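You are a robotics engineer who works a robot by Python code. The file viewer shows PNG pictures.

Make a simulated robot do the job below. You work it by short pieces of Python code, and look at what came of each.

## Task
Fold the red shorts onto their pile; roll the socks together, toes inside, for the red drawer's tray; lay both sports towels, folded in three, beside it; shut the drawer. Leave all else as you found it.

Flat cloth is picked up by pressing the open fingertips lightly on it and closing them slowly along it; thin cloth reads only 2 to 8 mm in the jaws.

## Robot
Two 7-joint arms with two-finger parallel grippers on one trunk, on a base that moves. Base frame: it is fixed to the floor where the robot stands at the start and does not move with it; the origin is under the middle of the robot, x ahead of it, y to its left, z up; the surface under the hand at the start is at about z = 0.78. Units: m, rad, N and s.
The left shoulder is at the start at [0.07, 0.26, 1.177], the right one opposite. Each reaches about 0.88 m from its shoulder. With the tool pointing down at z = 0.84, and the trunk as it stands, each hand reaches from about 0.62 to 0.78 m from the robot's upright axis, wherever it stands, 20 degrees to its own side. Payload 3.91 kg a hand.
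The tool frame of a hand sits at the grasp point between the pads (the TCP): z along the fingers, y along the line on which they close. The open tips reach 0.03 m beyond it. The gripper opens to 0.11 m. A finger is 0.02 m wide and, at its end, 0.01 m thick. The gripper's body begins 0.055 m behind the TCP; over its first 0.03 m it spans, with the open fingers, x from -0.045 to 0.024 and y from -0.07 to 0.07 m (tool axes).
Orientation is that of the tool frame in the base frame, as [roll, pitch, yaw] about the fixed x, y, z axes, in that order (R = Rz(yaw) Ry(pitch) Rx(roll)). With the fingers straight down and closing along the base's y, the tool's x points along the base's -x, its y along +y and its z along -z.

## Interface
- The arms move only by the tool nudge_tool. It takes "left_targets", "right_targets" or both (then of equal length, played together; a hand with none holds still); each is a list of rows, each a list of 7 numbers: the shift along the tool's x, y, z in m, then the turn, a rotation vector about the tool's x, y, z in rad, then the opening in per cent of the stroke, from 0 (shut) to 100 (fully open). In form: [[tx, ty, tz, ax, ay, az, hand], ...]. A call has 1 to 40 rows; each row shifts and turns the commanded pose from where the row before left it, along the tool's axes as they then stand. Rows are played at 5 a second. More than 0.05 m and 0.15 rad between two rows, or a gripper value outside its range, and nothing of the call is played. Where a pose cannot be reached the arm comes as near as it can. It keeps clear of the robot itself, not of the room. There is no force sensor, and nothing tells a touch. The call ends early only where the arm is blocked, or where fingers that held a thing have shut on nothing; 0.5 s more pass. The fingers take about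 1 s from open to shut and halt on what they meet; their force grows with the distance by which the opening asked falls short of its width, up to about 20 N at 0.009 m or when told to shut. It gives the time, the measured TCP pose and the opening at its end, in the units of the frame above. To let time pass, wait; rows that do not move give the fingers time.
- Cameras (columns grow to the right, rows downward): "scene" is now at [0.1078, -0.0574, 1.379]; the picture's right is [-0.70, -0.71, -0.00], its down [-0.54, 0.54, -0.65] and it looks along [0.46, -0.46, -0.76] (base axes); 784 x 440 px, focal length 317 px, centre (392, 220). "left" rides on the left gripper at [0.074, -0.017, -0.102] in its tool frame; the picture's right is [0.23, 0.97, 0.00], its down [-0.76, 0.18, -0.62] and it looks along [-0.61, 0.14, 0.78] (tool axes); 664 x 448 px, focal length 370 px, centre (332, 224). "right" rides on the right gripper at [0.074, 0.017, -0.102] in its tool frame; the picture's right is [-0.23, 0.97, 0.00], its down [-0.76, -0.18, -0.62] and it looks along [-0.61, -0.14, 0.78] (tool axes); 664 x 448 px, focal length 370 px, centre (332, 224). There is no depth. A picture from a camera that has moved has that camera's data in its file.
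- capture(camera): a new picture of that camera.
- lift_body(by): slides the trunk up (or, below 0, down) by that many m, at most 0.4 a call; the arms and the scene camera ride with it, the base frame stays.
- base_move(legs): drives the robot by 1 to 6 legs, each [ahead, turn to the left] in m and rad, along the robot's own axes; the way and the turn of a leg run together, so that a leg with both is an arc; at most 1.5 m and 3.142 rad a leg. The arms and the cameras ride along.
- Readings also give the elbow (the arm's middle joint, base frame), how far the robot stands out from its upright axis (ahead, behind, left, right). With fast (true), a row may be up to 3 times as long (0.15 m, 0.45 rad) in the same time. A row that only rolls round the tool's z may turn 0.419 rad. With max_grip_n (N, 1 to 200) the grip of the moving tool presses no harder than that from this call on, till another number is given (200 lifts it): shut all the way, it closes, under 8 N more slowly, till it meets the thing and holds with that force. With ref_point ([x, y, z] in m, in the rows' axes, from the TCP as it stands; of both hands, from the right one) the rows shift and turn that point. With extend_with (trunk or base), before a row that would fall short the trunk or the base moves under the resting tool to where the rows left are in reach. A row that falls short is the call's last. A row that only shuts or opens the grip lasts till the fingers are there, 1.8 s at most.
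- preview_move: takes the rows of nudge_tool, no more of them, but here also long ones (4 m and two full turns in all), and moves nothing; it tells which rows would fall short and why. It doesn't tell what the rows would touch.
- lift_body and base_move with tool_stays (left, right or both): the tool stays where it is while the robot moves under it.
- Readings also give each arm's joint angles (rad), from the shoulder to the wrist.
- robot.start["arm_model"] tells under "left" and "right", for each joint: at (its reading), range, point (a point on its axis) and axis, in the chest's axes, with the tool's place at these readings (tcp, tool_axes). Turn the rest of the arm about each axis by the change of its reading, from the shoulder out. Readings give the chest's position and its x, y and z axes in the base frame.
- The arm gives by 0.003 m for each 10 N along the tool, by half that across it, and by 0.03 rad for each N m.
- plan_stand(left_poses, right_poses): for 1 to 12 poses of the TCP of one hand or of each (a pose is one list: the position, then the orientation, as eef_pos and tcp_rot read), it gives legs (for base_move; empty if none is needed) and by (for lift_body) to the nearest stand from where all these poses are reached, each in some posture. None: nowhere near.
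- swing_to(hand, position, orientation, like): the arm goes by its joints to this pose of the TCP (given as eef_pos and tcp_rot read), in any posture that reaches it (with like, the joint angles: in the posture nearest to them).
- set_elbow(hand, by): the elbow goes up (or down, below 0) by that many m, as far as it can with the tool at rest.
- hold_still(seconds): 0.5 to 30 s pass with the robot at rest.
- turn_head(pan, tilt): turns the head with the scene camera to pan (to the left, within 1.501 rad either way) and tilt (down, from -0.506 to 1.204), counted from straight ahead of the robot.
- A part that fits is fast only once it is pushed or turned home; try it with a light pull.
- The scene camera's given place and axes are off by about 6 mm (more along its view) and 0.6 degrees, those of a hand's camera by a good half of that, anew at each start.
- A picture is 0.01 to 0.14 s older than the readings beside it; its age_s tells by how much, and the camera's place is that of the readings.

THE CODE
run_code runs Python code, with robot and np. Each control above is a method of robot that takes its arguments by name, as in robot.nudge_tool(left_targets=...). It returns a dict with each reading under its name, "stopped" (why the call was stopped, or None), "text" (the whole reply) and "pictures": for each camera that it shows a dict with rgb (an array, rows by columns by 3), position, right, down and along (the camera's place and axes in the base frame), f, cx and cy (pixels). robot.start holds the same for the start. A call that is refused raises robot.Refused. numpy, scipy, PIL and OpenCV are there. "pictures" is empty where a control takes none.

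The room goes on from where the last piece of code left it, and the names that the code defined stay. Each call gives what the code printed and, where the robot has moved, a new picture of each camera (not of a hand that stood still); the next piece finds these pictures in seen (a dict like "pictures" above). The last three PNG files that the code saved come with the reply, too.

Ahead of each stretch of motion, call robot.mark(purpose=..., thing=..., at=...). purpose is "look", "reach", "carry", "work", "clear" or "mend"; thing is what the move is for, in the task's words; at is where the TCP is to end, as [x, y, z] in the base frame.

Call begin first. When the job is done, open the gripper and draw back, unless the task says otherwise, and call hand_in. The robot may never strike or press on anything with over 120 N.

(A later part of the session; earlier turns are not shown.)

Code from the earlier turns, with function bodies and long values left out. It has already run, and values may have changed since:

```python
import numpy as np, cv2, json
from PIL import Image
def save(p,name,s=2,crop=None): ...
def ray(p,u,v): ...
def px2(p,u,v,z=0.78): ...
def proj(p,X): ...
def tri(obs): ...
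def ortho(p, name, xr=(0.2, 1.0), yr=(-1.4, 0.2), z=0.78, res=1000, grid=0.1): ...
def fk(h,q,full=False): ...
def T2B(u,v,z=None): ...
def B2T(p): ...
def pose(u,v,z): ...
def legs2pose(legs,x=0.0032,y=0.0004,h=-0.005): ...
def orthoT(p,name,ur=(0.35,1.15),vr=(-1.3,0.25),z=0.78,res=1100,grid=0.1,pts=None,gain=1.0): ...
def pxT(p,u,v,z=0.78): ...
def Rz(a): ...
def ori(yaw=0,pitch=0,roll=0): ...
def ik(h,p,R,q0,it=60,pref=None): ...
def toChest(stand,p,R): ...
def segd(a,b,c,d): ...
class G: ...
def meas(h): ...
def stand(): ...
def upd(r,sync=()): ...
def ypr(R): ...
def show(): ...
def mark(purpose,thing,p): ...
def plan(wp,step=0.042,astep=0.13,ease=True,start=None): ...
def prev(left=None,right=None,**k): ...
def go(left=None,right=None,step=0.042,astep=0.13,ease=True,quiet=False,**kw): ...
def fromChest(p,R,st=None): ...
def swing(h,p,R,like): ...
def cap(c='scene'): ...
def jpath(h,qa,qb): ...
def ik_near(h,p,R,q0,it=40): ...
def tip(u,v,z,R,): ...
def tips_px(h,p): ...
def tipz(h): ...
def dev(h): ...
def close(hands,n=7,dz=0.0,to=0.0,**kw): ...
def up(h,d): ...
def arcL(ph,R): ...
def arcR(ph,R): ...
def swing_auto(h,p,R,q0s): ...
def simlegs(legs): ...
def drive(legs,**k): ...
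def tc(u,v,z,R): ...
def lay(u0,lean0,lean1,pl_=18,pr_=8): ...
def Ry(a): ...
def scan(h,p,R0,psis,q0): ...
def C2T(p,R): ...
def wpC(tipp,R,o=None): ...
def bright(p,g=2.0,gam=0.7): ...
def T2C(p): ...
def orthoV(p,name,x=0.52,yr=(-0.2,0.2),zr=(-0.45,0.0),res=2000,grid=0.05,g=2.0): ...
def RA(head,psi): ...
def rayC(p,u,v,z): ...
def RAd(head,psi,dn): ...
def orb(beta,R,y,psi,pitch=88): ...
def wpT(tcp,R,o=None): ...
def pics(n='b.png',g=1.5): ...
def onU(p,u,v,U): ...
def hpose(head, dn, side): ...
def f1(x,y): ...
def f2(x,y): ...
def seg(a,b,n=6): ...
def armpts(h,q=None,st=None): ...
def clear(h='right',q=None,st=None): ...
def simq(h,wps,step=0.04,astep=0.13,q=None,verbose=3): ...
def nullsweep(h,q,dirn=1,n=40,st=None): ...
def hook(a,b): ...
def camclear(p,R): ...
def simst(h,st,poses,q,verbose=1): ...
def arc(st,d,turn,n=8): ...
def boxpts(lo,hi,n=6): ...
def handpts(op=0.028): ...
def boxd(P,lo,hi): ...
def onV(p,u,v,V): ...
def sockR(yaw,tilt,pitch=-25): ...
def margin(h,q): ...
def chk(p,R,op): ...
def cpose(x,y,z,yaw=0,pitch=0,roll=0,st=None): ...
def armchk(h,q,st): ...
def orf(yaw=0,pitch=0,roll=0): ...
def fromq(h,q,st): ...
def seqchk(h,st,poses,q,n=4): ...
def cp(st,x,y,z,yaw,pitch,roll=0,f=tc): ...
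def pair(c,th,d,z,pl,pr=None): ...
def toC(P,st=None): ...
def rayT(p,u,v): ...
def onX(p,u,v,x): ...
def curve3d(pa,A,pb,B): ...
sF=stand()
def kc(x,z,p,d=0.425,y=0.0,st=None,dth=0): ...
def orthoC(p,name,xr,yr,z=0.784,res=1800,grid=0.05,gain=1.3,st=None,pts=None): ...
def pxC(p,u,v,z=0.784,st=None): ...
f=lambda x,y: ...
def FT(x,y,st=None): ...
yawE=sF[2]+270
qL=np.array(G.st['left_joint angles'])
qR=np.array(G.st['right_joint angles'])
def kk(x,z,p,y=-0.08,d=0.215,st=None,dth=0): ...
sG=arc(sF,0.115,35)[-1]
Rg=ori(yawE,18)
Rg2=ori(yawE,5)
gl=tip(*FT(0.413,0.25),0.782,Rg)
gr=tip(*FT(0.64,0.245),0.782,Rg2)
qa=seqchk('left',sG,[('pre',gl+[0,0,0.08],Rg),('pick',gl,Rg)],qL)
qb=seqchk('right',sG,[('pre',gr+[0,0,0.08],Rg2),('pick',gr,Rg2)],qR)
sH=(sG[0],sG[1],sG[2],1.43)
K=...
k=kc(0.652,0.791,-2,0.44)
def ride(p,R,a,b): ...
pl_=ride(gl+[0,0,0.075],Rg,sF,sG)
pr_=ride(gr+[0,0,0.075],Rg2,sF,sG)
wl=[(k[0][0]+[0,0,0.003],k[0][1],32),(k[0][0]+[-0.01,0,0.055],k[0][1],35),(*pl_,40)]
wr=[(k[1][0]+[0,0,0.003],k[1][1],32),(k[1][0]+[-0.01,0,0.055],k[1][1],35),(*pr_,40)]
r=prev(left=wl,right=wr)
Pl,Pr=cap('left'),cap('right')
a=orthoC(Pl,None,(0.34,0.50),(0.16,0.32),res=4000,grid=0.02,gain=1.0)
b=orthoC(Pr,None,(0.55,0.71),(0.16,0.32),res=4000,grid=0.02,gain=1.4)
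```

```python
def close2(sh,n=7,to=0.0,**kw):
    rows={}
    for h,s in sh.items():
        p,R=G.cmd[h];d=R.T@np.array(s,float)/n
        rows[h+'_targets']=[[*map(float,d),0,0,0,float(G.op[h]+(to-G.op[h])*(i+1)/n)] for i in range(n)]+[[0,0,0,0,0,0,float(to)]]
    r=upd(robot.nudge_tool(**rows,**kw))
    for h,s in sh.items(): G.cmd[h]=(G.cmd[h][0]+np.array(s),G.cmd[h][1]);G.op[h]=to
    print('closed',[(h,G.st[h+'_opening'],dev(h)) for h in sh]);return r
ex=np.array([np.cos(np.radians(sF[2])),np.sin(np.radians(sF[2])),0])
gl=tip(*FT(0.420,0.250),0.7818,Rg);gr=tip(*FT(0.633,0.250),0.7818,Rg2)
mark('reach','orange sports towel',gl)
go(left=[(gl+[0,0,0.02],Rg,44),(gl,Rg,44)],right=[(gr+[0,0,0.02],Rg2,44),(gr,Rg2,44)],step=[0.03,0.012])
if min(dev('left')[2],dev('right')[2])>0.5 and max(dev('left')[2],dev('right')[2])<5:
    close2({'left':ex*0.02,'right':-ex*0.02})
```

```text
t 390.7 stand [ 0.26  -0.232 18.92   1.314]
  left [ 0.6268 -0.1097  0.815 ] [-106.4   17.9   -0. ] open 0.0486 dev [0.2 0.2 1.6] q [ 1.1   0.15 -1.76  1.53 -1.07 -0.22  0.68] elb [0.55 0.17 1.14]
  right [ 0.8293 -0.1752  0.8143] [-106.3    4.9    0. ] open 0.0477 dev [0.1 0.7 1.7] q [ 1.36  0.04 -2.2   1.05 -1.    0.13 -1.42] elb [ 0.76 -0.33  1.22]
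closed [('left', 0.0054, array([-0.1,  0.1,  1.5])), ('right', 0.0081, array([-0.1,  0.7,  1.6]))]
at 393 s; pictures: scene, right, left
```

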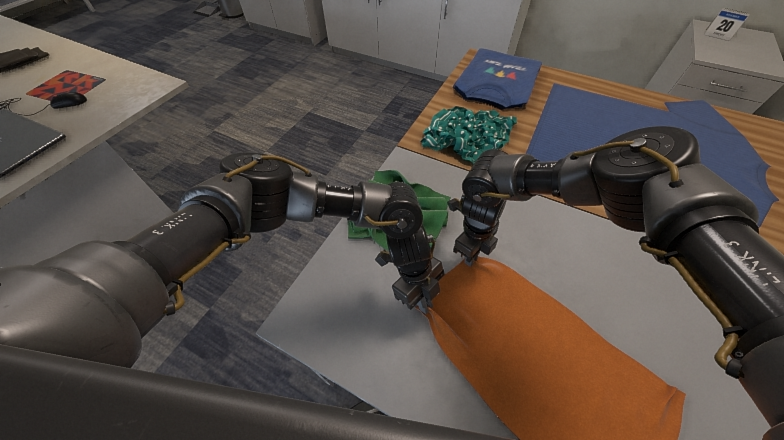

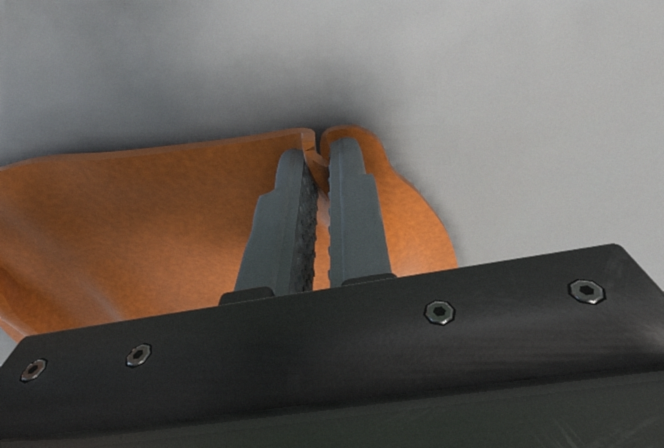

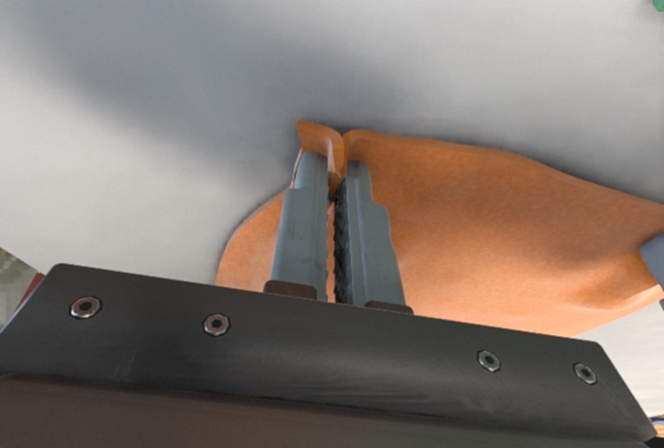

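```python
mark('carry','orange sports towel',cpose(0.42,-0.11,1.36)[0])
upd(robot.lift_body(by=0.112),('left','right'));show()
sH=stand()
def kk(x,z,p,y=0.0,d=0.178,st=None,dth=0): return kc(x,z,p,d,y,st or sH,dth)
K=[kk(0.43,1.02,8,y=-0.12,dth=48,d=0.175),kk(0.41,1.17,0,y=-0.10,dth=30),kk(0.42,1.325,-10,y=-0.02)]
wl=[k[0] for k in K];wr=[k[1] for k in K]
r=prev(left=wl,right=wr,step=0.035)
if 'every row' in r['text']: go(left=wl,right=wr,step=0.035)
```

```text
t 394.6 stand [ 0.26  -0.232 18.92   1.425]
  left [ 0.6466 -0.1152  0.9245] [-106.1   18.1   -0. ] open 0.0051 dev [0. 0. 0.] q [ 1.11  0.11 -1.77  1.45 -1.05 -0.18  0.65] elb [0.56 0.16 1.25]
  right [ 0.8097 -0.1697  0.9236] [-1.06e+02  5.00e+00 -1.00e-01] open 0.0048 dev [0. 0. 0.] q [ 1.36  0.04 -2.19  1.12 -1.    0.08 -1.37] elb [ 0.76 -0.33  1.33]
15 rows: every row is in reach
t 399.0 stand [ 0.26  -0.232 18.92   1.426]
  left [ 0.6287 -0.0321  1.3552] [-161.1  -10.2   -0. ] open 0.0051 dev [-1.5  0.3  0.7] q [ 2.3   0.2  -1.75  2.15 -1.21  0.42  0.4 ] elb [0.5  0.17 1.67]
  right [ 0.6872 -0.1996  1.3557] [-161.    -9.8    0.2] open 0.0045 dev [-0.6  1.2  1.2] q [ 2.33  0.29 -1.8   2.21 -1.19  0.42  0.36] elb [ 0.7  -0.44  1.68]
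at 399 s; pictures: scene, right, left
```

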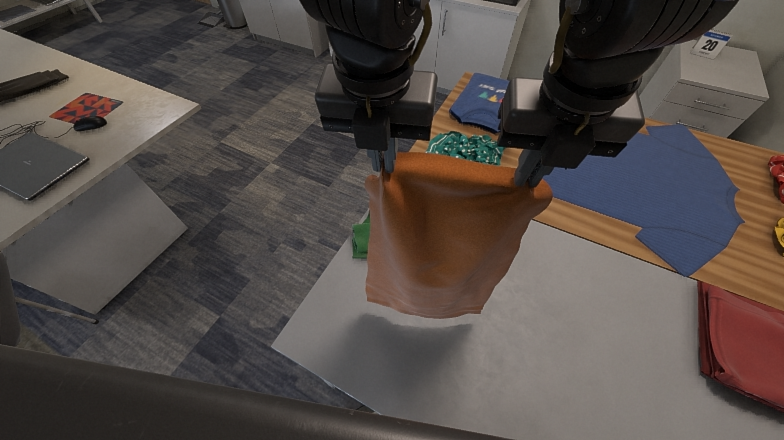

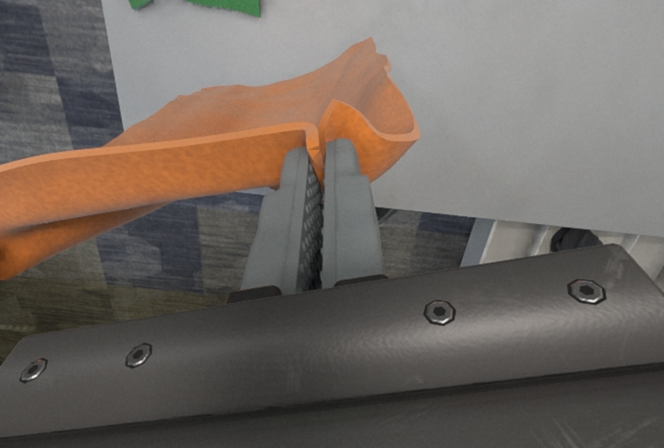

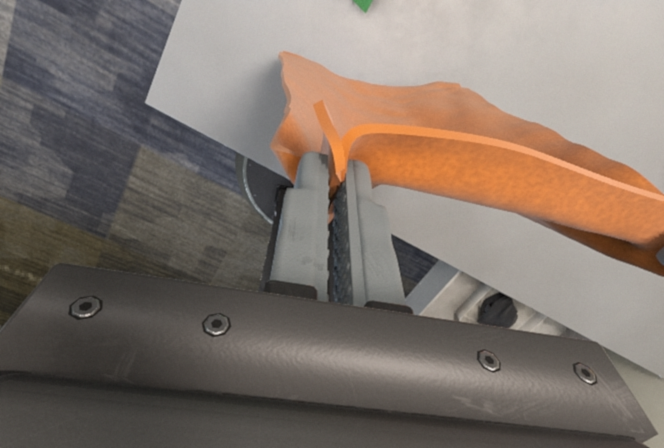

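```python
drive([[0,-29]])
sH=stand();sF=sH
Ps,Pl,Pr=cap('scene'),cap('left'),cap('right');save(bright(Ps,1.5),'a.png',4,(330,130,580,360))
```

```text
-> 0.26 -0.232 -10.1
t 404.0 stand [  0.263  -0.23  -10.472   1.426]
  left [ 0.68   -0.2394  1.3558] [169.  -10.1  -0.2] open 0.0051 dev [0. 0. 0.] q [ 2.3   0.2  -1.75  2.14 -1.21  0.42  0.39] elb [0.67 0.   1.67]
  right [ 0.6473 -0.4138  1.3558] [169.1 -10.3   0.2] open 0.0045 dev [0. 0. 0.] q [ 2.33  0.29 -1.8   2.22 -1.19  0.41  0.37] elb [ 0.54 -0.63  1.68]
at 404 s; pictures: scene, right, left, a.png
```

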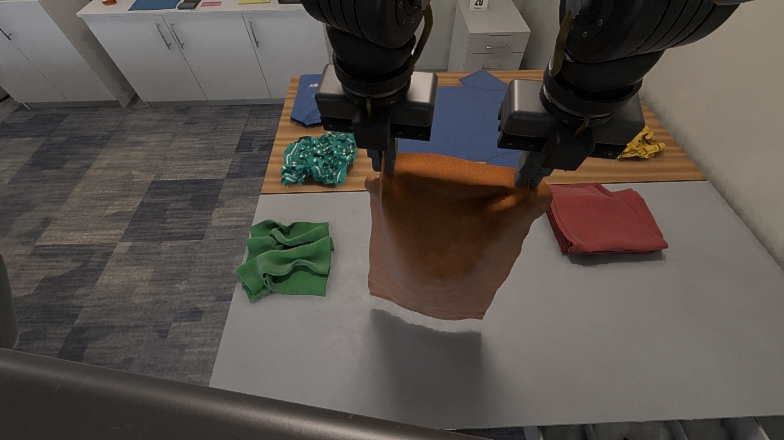

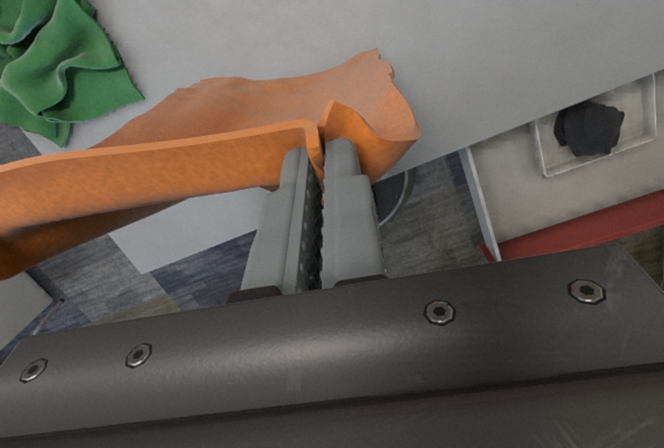

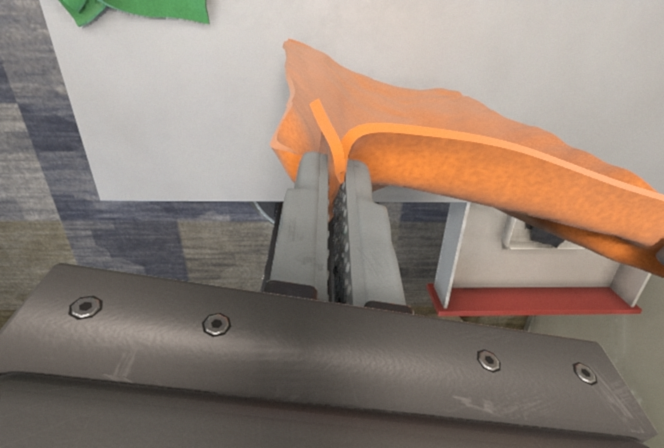

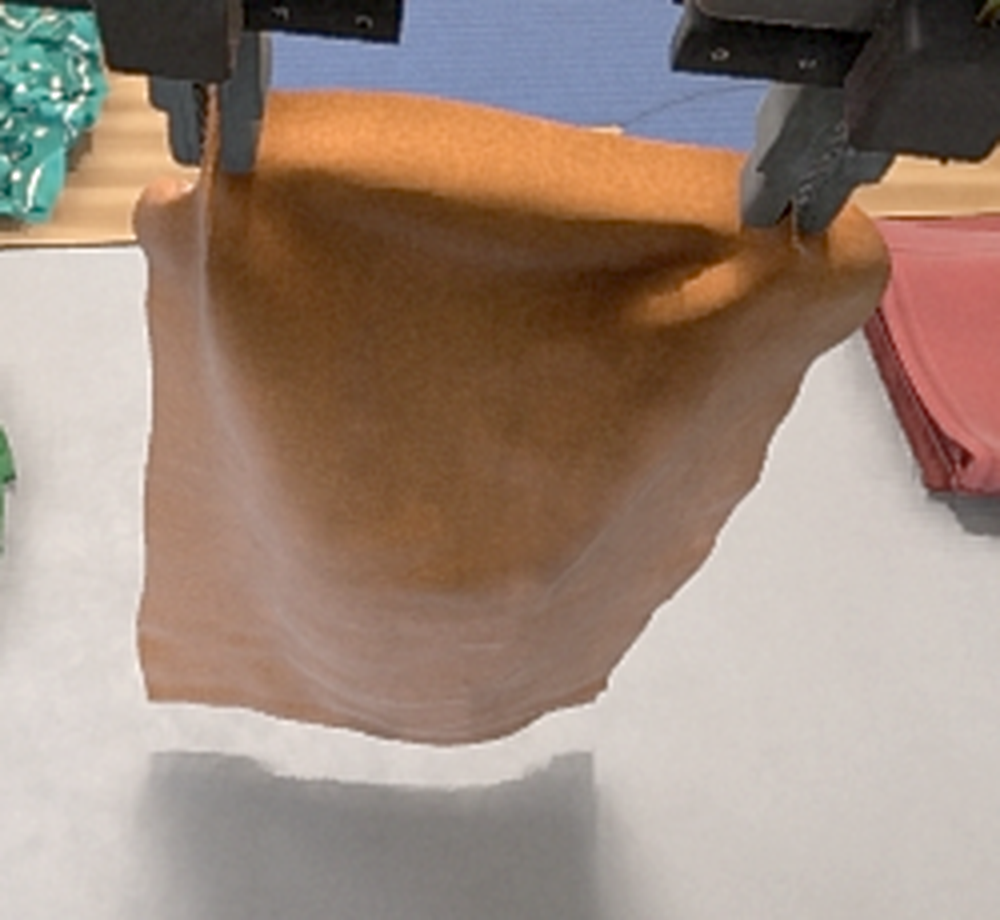

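```python
f=lambda x,y:(330+x/4,130+y/4)
for a,p,b in ((f(148,699),Pl,(288,40)),(f(607,690),Pr,(378,48))):
    X,res=tri([(Ps,*a),(p,*b)]);print(toC(B2T(X)).round(3),res)
K=[kk(0.365,1.305,-5),kk(0.372,1.265,-5),kk(0.43,1.205,-8),kk(0.56,1.08,-15),kk(0.705,0.945,-24)]
wl=[k[0] for k in K];wr=[k[1] for k in K]
r=prev(left=wl,right=wr,step=0.03)
mark('work','orange sports towel',wr[-1][0])
if 'every row' in r['text']:
    go(left=wl,right=wr,step=0.03)
    Ps=cap('scene');_=orthoC(Ps,'a.png',(0.25,0.8),(-0.25,0.25),res=2000)
```

```text
[0.43  0.123 0.777] [array([-0.1,  0. ]), array([0.2, 0. ])]
[ 0.427 -0.16   0.907] [array([0.4, 0.2]), array([-0.8, -0.1])]
20 rows: every row is in reach
t 411.8 stand [  0.263  -0.23  -10.472   1.425]
  left [ 0.9612 -0.27    0.9721] [ 1.692e+02 -2.390e+01 -1.000e-01] open 0.0051 dev [ 0.6 -1.7 -0.3] q [ 1.38 -0.02 -2.16  0.84 -0.77 -0.13 -0.57] elb [ 0.73 -0.09  1.34]
  right [ 0.9289 -0.4449  0.9714] [ 1.696e+02 -2.380e+01 -1.000e-01] open 0.0045 dev [ 0.6 -1.6 -1. ] q [ 1.37 -0.03 -2.15  0.82 -0.77 -0.13 -0.59] elb [ 0.65 -0.53  1.33]
at 412 s; pictures: scene, right, left, a.png
```

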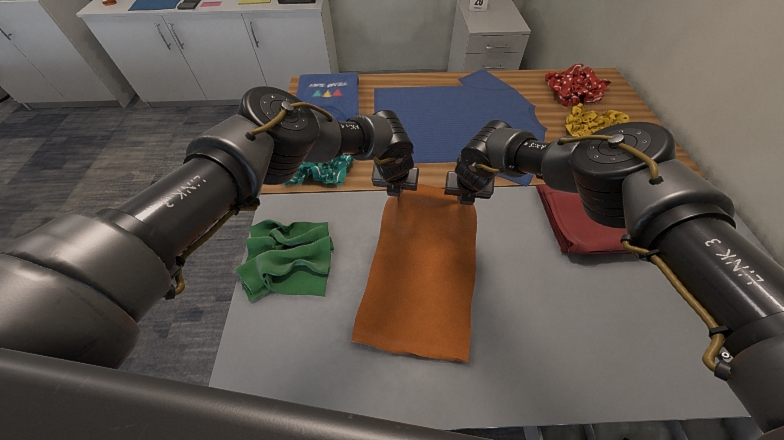

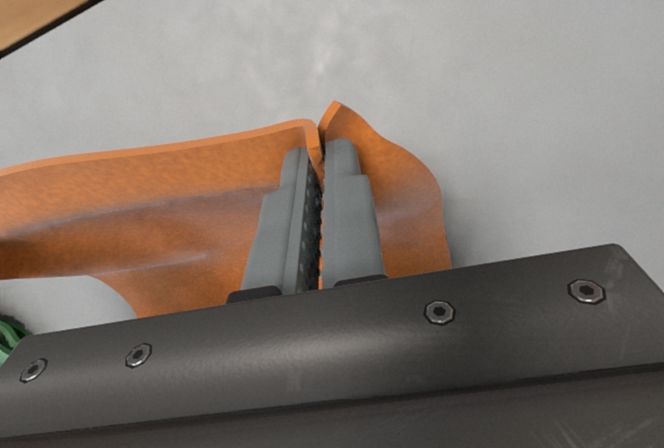

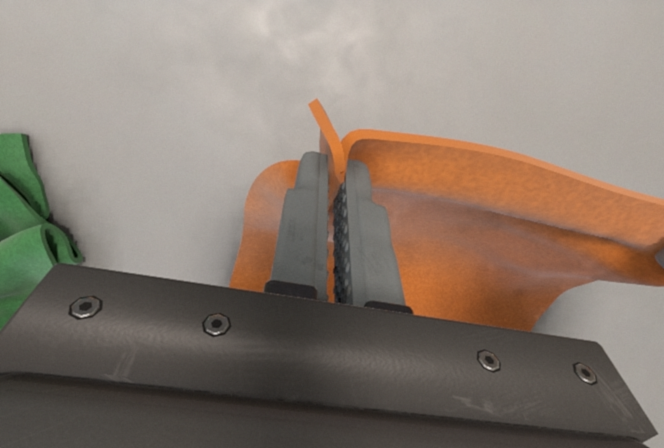

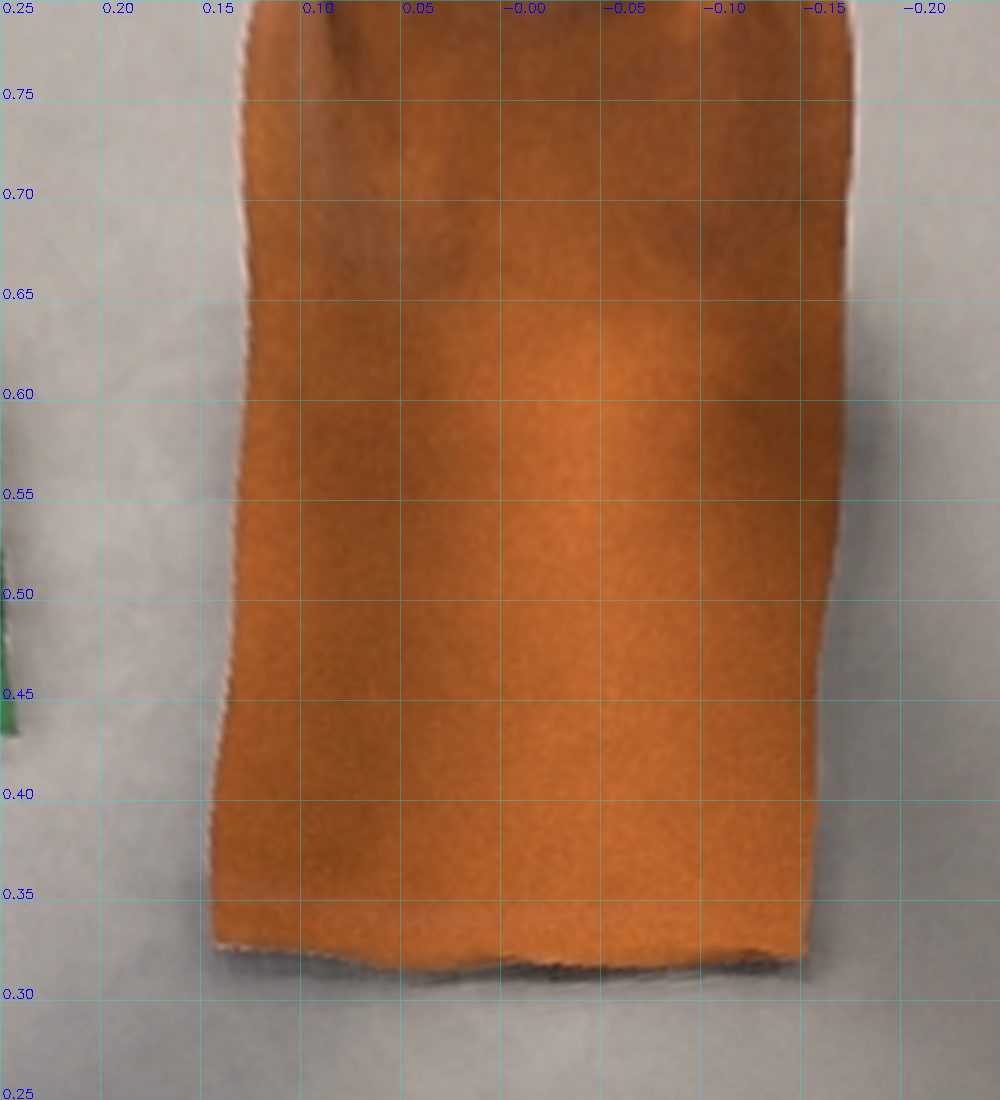

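```python
ims=[cap('scene') for _ in range(6)];Pm=dict(ims[0]);Pm['rgb']=np.clip(np.mean([i['rgb'].astype(float) for i in ims],0)*1.7,0,255).astype(np.uint8)
save(Pm,'a.png',10,(340,310,490,380));save(Pm,'b.png',5,(330,170,510,380))
```

```text
at 412 s; pictures: a.png, b.png
```

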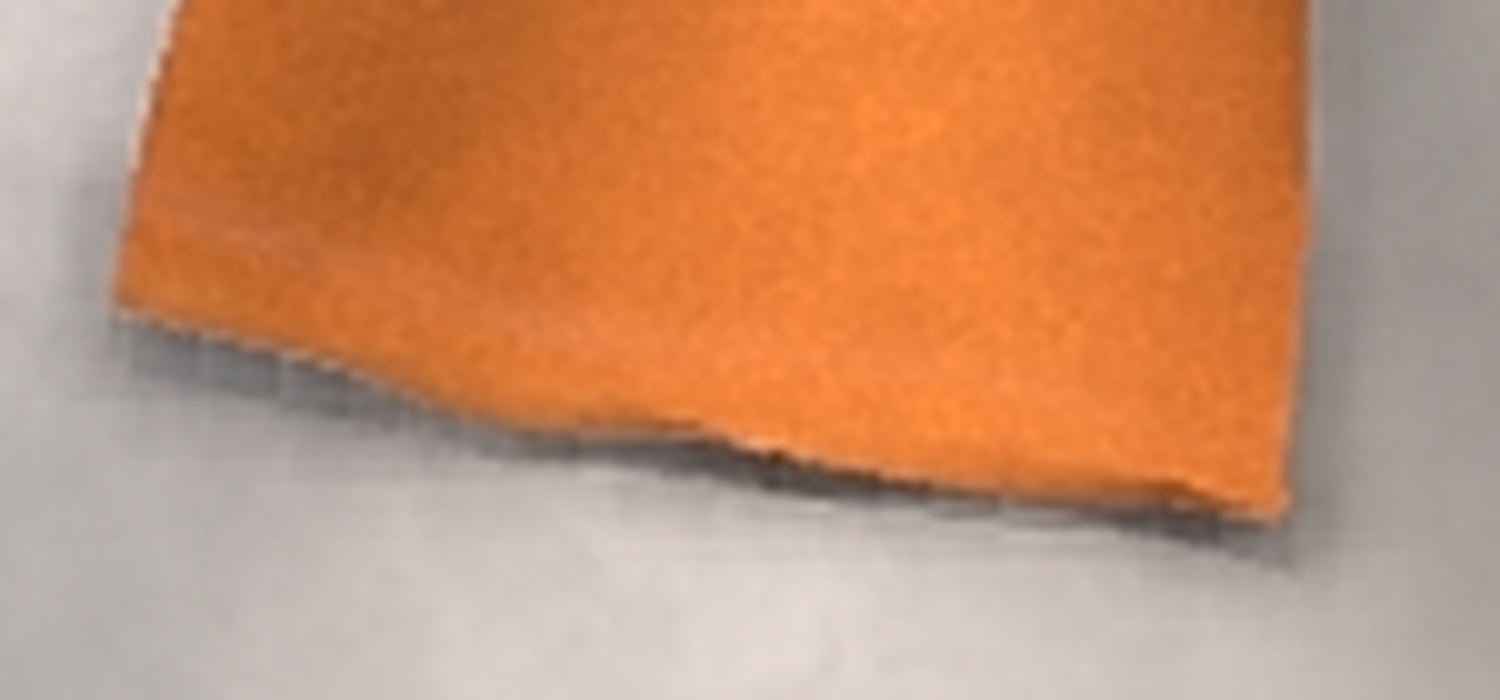

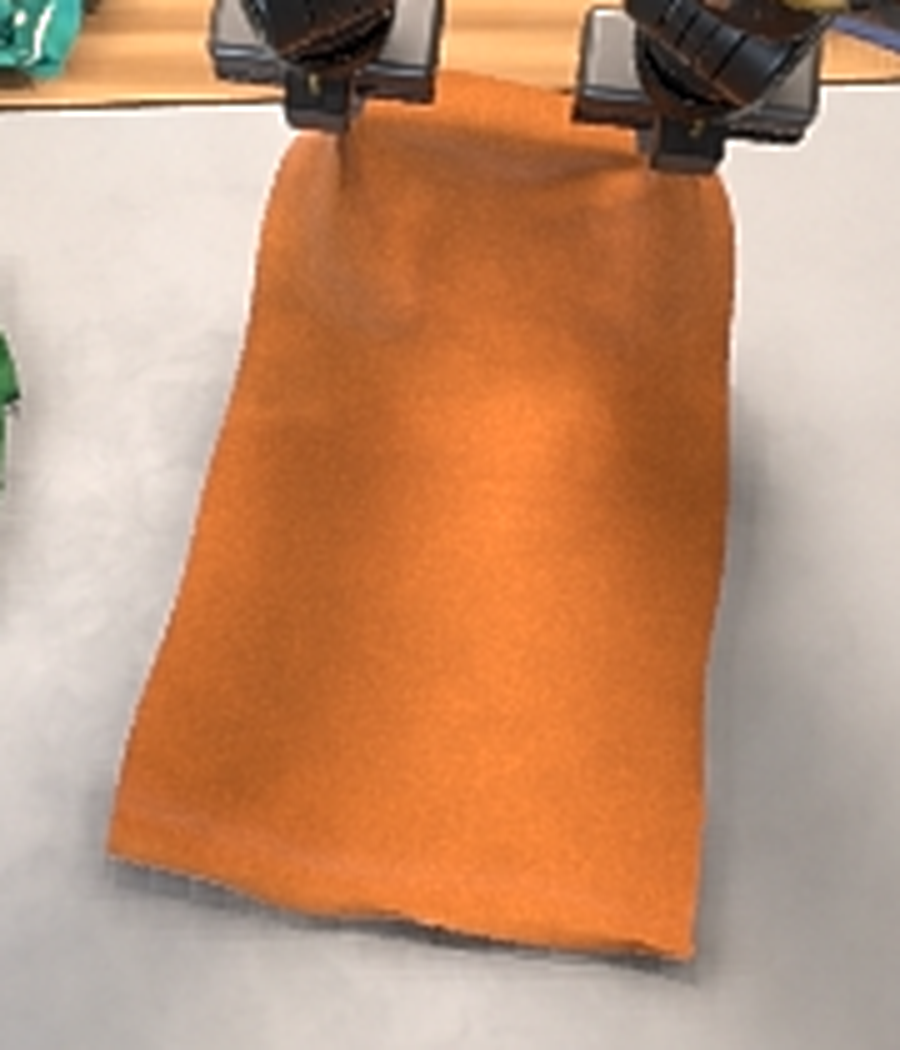

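```python
Pl,Pr=seen['left'],seen['right']
f=lambda x,y:(330+x/5,170+y/5)
Le=[f(*p) for p in [(310,130),(290,145),(270,185),(258,240),(250,320),(235,390),(210,470),(185,575),(160,650),(130,740),(107,850)]]
Re=[f(*p) for p in [(715,172),(730,205),(736,250),(732,350),(728,480),(722,580),(708,670),(702,800),(695,955)]]
for x in curve3d(Ps,Le,Pl,[(295,160),(270,168),(250,195),(240,240),(231,285)]): print('L own',x)
for x in curve3d(Ps,Le,Pr,[(60,274),(92,275),(120,293),(136,315)]): print('L',x)
for x in curve3d(Ps,Re,Pr,[(380,137),(420,162),(441,195),(447,230),(452,262)]): print('R own',x)
for x in curve3d(Ps,Re,Pl,[(620,281),(575,289),(550,305),(536,328)]): print('R',x)
print(toC(B2T(Ps['position'])))
```

```text
L own (array([0.703, 0.101, 0.912]), np.float64(0.0))
L own (array([0.693, 0.114, 0.886]), np.float64(0.0))
L own (array([0.636, 0.14 , 0.693]), np.float64(0.1))
L own (array([0.587, 0.142, 0.705]), np.float64(0.1))
L own (array([0.531, 0.145, 0.7  ]), np.float64(0.1))
L (array([0.664, 0.117, 0.878]), np.float64(0.2))
L (array([0.652, 0.119, 0.851]), np.float64(0.3))
L (array([0.628, 0.118, 0.833]), np.float64(0.2))
L (array([0.601, 0.121, 0.821]), np.float64(0.2))
R own (array([ 0.712, -0.111,  0.919]), np.float64(9.2))
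R own (array([ 0.699, -0.126,  0.931]), np.float64(3.0))
R own (array([ 0.686, -0.13 ,  0.945]), np.float64(0.3))
R own (array([ 0.675, -0.129,  0.958]), np.float64(0.1))
R own (array([ 0.666, -0.128,  0.967]), np.float64(0.1))
R (array([ 0.656, -0.16 ,  0.853]), np.float64(0.3))
R (array([ 0.629, -0.167,  0.809]), np.float64(0.3))
R (array([ 0.6  , -0.173,  0.782]), np.float64(0.4))
R (array([ 0.571, -0.172,  0.778]), np.float64(0.1))
[0.12503276 0.00805157 1.621     ]
at 412 s; pictures: none, as the robot has not moved
```

```python
K=[kk(0.745,0.94,-36),kk(0.775,0.93,-46)]
wl=[k[0] for k in K];wr=[k[1] for k in K]
r=prev(left=wl,right=wr,step=0.02)
mark('mend','orange sports towel',wr[-1][0])
if 'every row' in r['text']:
    go(left=wl,right=wr,step=0.02)
    Ps=cap('scene');_=orthoC(Ps,'a.png',(0.25,0.8),(-0.25,0.25),res=2000)
```

```text
5 rows: every row is in reach
t 413.4 stand [  0.263  -0.23  -10.472   1.426]
  left [ 1.0215 -0.281   0.9509] [ 1.696e+02 -4.620e+01  1.000e-01] open 0.0051 dev [ 1.2 -1.7  0.1] q [ 1.21 -0.05 -2.16  0.63 -0.39 -0.41 -0.77] elb [ 0.71 -0.1   1.28]
  right [ 0.989  -0.4554  0.9506] [169.5 -45.8  -0.2] open 0.0045 dev [ 1.1 -1.1 -0.2] q [ 1.2  -0.07 -2.16  0.6  -0.4  -0.39 -0.78] elb [ 0.63 -0.51  1.28]
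at 413 s; pictures: scene, right, left, a.png
```

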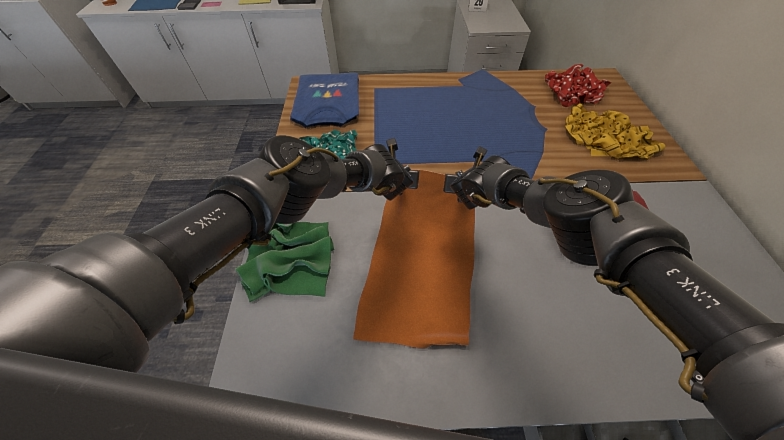

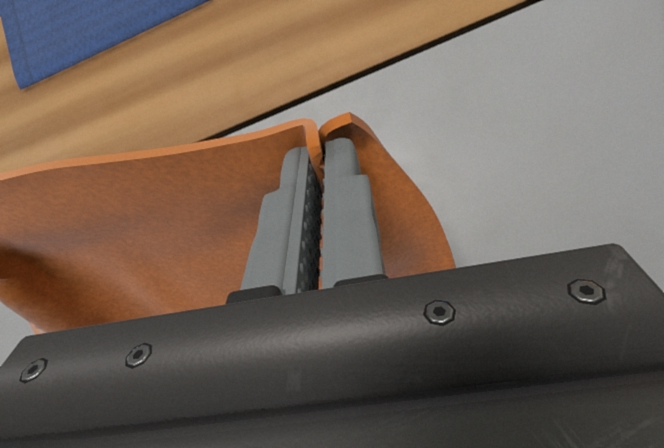

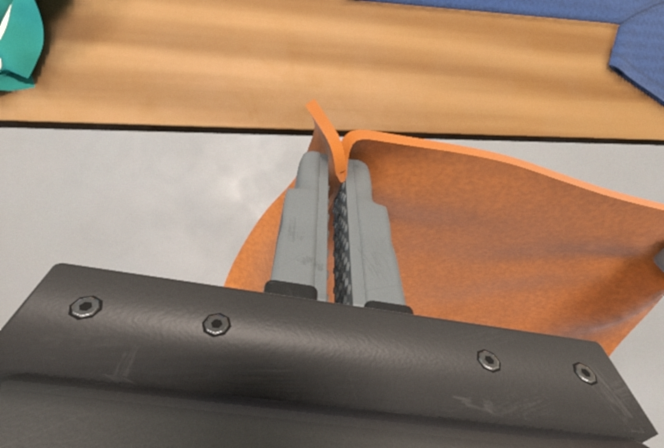

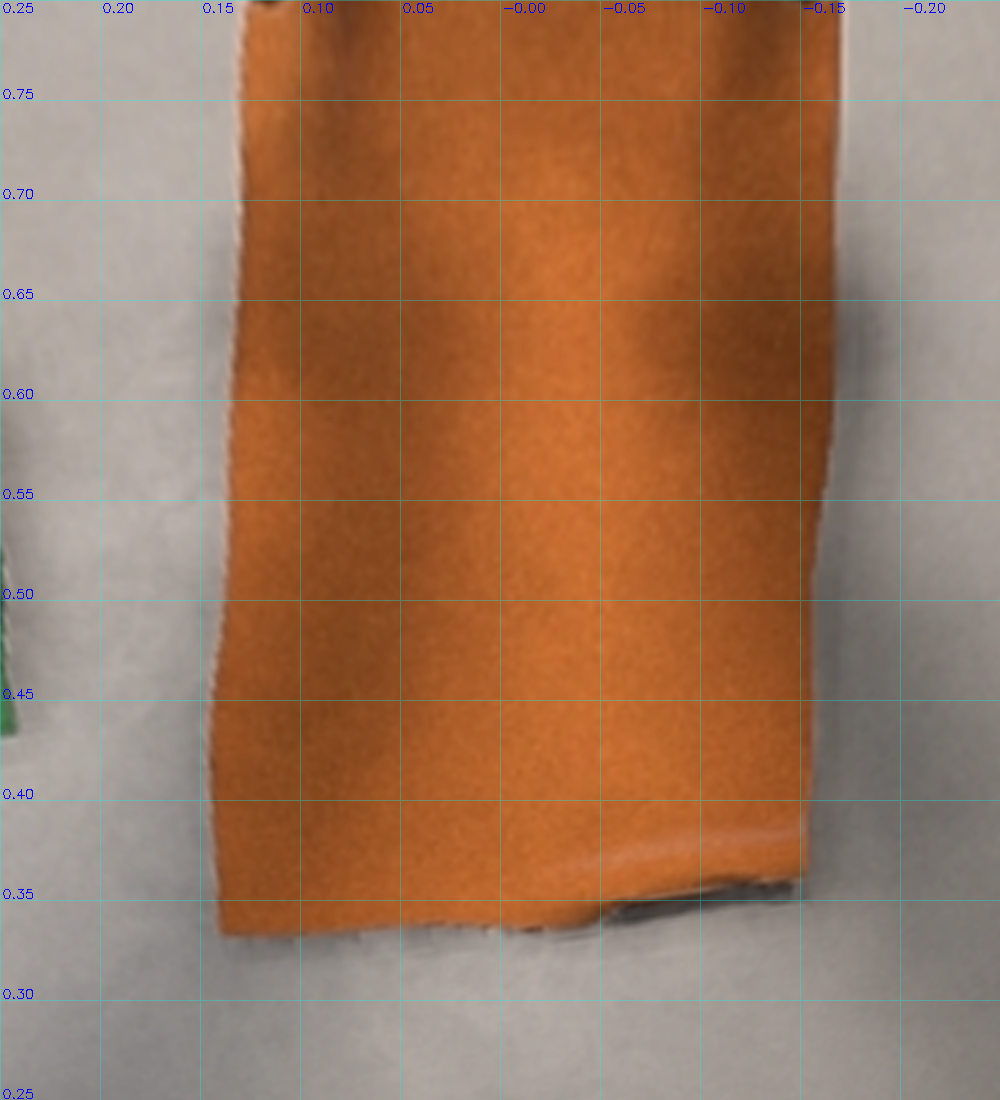

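```python
K=[kk(0.812,0.93,-56)]
wl=[k[0] for k in K];wr=[k[1] for k in K]
r=prev(left=wl,right=wr,step=0.02)
mark('mend','orange sports towel',wr[-1][0])
if 'every row' in r['text']:
    go(left=wl,right=wr,step=0.02)
    Ps=cap('scene');_=orthoC(Ps,'a.png',(0.25,0.8),(-0.25,0.25),res=2000)
```

```text
3 rows: left hand would fall short: row 3 (row 3: the arm is stretched; short by 0.006 m and 0.035 rad; the last pose is in reach with the trunk moved by -0.15 m; with extend_with the robot looks for a place from which the rows are in reach)
right hand would fall short: row 3 (row 3: the arm is stretched; short by 0.008 m and 0.035 rad; the last pose is in reach with the trunk moved by -0.15 m; with extend_with the robot looks for a place from which the rows are in reach)
at 414 s; pictures: scene
```

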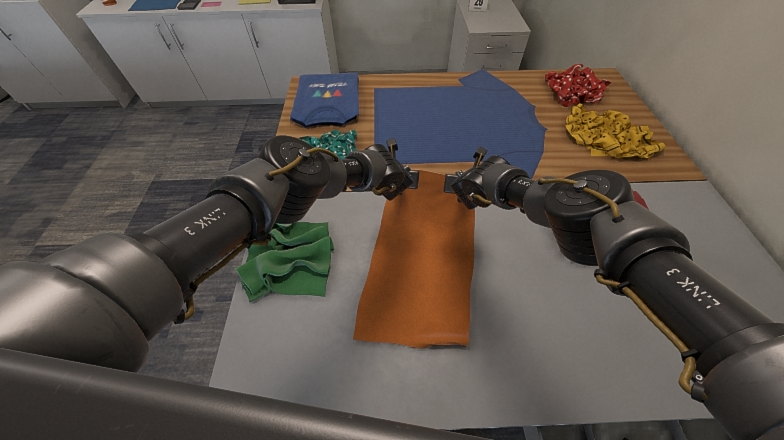

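```python
upd(robot.lift_body(by=-0.17,tool_stays='both'),('left','right'));show()
K=[kk(0.815,0.925,-46)]
wl=[k[0] for k in K];wr=[k[1] for k in K]
r=prev(left=wl,right=wr,step=0.02)
if 'every row' in r['text']:
    go(left=wl,right=wr,step=0.02)
    Ps=cap('scene');_=orthoC(Ps,'a.png',(0.25,0.8),(-0.25,0.25),res=2000)
```

```text
t 417.0 stand [  0.263  -0.23  -10.472   1.256]
  left [ 1.0213 -0.281   0.9507] [169.6 -46.1   0. ] open 0.0051 dev [0. 0. 0.] q [ 1.55  0.12 -2.    1.14 -0.75 -0.54 -0.6 ] elb [ 0.75 -0.04  1.24]
  right [ 0.9887 -0.4558  0.9509] [169.5 -45.6  -0.2] open 0.0045 dev [0. 0. 0.] q [ 1.56  0.1  -2.    1.13 -0.75 -0.52 -0.59] elb [ 0.65 -0.58  1.24]
3 rows: every row is in reach
t 418.2 stand [  0.263  -0.23  -10.472   1.257]
  left [ 1.0593 -0.2867  0.9466] [ 1.696e+02 -4.610e+01  1.000e-01] open 0.0051 dev [-0.3 -0.1  0.8] q [ 1.52  0.05 -2.01  0.89 -0.67 -0.4  -0.72] elb [ 0.75 -0.07  1.22]
  right [ 1.0267 -0.4616  0.9461] [169.5 -46.5   0.3] open 0.0045 dev [-0.5  0.   0.3] q [ 1.51  0.02 -2.02  0.86 -0.68 -0.4  -0.71] elb [ 0.66 -0.55  1.22]
at 418 s; pictures: scene, right, left, a.png
```

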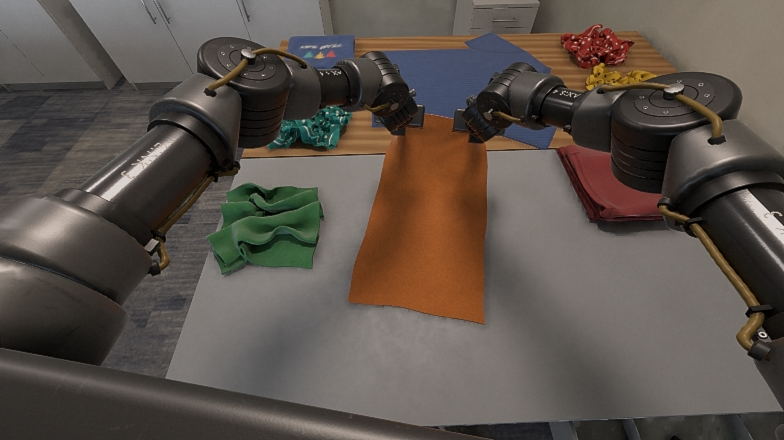

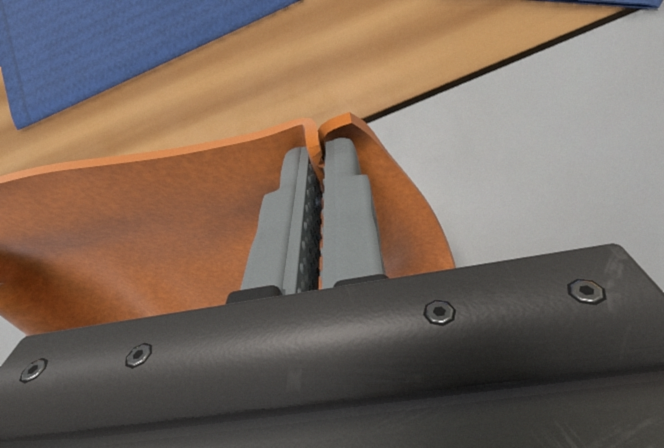

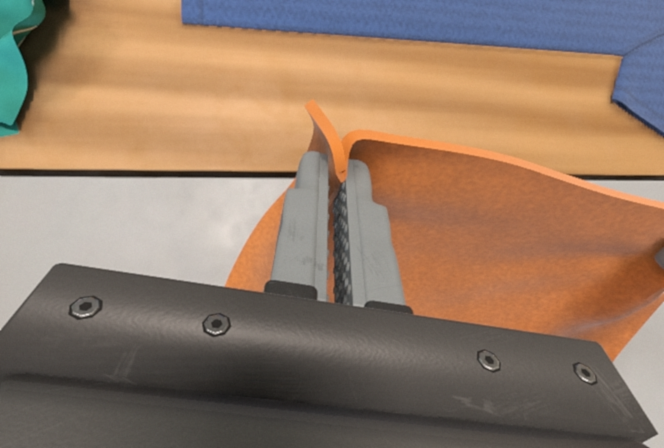

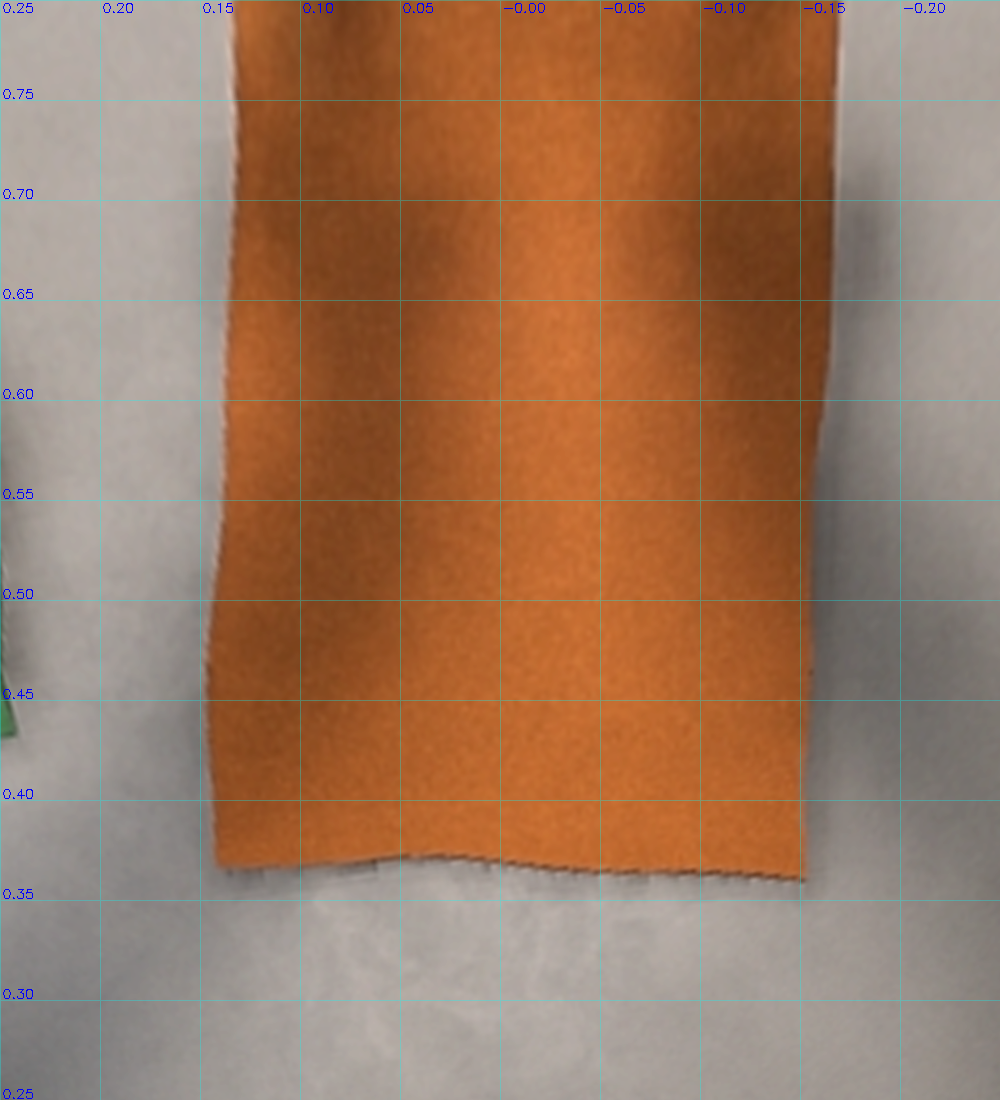

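```python
K=[kk(0.735,0.925,-42),kk(0.665,0.91,-45),kk(0.605,0.86,-50,d=0.182),kk(0.583,0.812,-55,d=0.186)]
wl=[k[0] for k in K];wr=[k[1] for k in K]
r=prev(left=wl,right=wr,step=0.025)
mark('work','orange sports towel',wr[-1][0])
if 'every row' in r['text']:
    go(left=wl,right=wr,step=0.025)
    Ps=cap('scene');_=orthoC(Ps,'a.png',(0.3,0.8),(-0.25,0.25),res=2000,z=0.79)
```

```text
13 rows: every row is in reach
t 421.8 stand [  0.263  -0.23  -10.472   1.256]
  left [ 0.8273 -0.2413  0.8294] [169.6 -55.    0.3] open 0.0051 dev [-2.  -1.3  0.2] q [ 1.34  0.15 -2.2   1.72 -0.85 -1.28 -0.1 ] elb [ 0.74 -0.03  1.15]
  right [ 0.7951 -0.4211  0.8277] [169.5 -55.3   0.2] open 0.0048 dev [-0.3  1.8 -1.5] q [ 1.33  0.12 -2.19  1.69 -0.88 -1.28 -0.08] elb [ 0.64 -0.59  1.15]
at 422 s; pictures: scene, right, left, a.png
```

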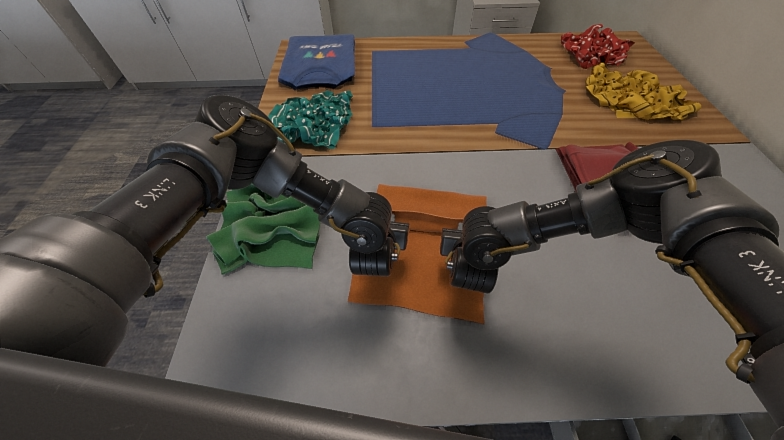

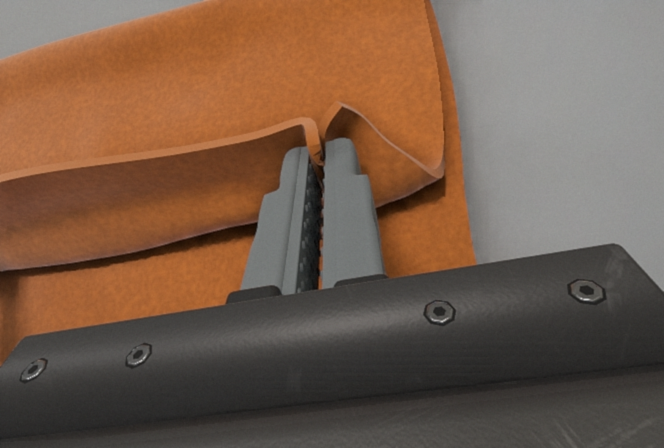

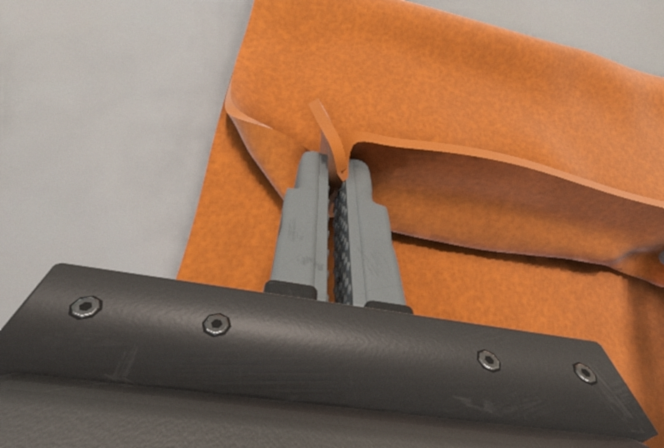

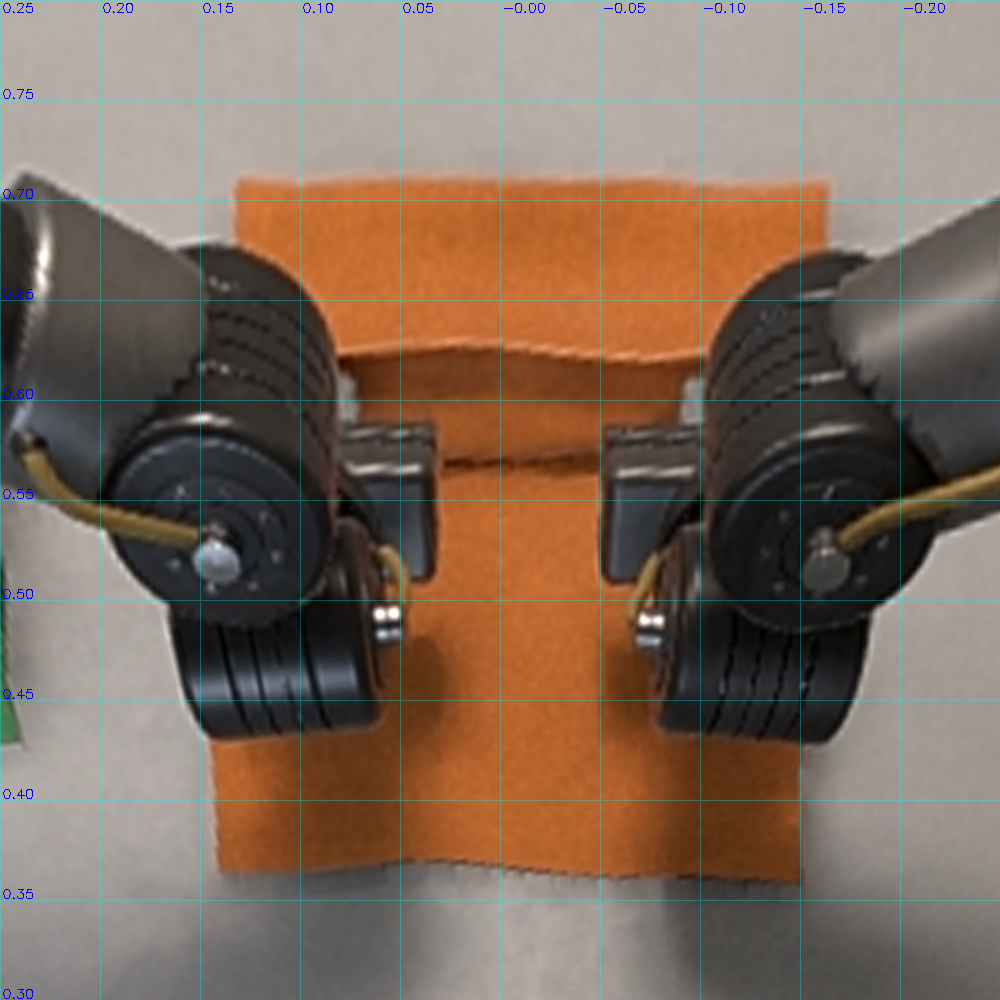

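```python
K=[kk(0.65,0.875,-50,d=0.182),kk(0.725,0.925,-45,d=0.18)]
wl=[k[0] for k in K];wr=[k[1] for k in K]
mark('mend','orange sports towel',kk(0.592,0.804,-57)[1][0])
go(left=wl,right=wr,step=0.03,quiet=True)
K=[kk(0.68,0.885,-48,d=0.182),kk(0.64,0.842,-53,d=0.185),kk(0.61,0.814,-57,d=0.186)]
wl=[k[0] for k in K];wr=[k[1] for k in K]
r=prev(left=wl,right=wr,step=0.022)
if 'every row' in r['text']:
    go(left=wl,right=wr,step=0.022)
    Ps=cap('scene');_=orthoC(Ps,'a.png',(0.3,0.8),(-0.25,0.25),res=2000,z=0.79)
```

```text
9 rows: every row is in reach
t 426.3 stand [  0.263  -0.23  -10.472   1.256]
  left [ 0.8534 -0.2452  0.8302] [169.4 -56.7   0.4] open 0.0051 dev [-1.9 -0.5 -0.1] q [ 1.38  0.14 -2.28  1.66 -0.64 -1.23 -0.24] elb [ 0.75 -0.03  1.16]
  right [ 0.8212 -0.4256  0.8286] [169.7 -57.3   0.3] open 0.0048 dev [-0.2  2.  -1.7] q [ 1.36  0.11 -2.27  1.63 -0.69 -1.24 -0.2 ] elb [ 0.64 -0.59  1.16]
at 426 s; pictures: scene, right, left, a.png
```

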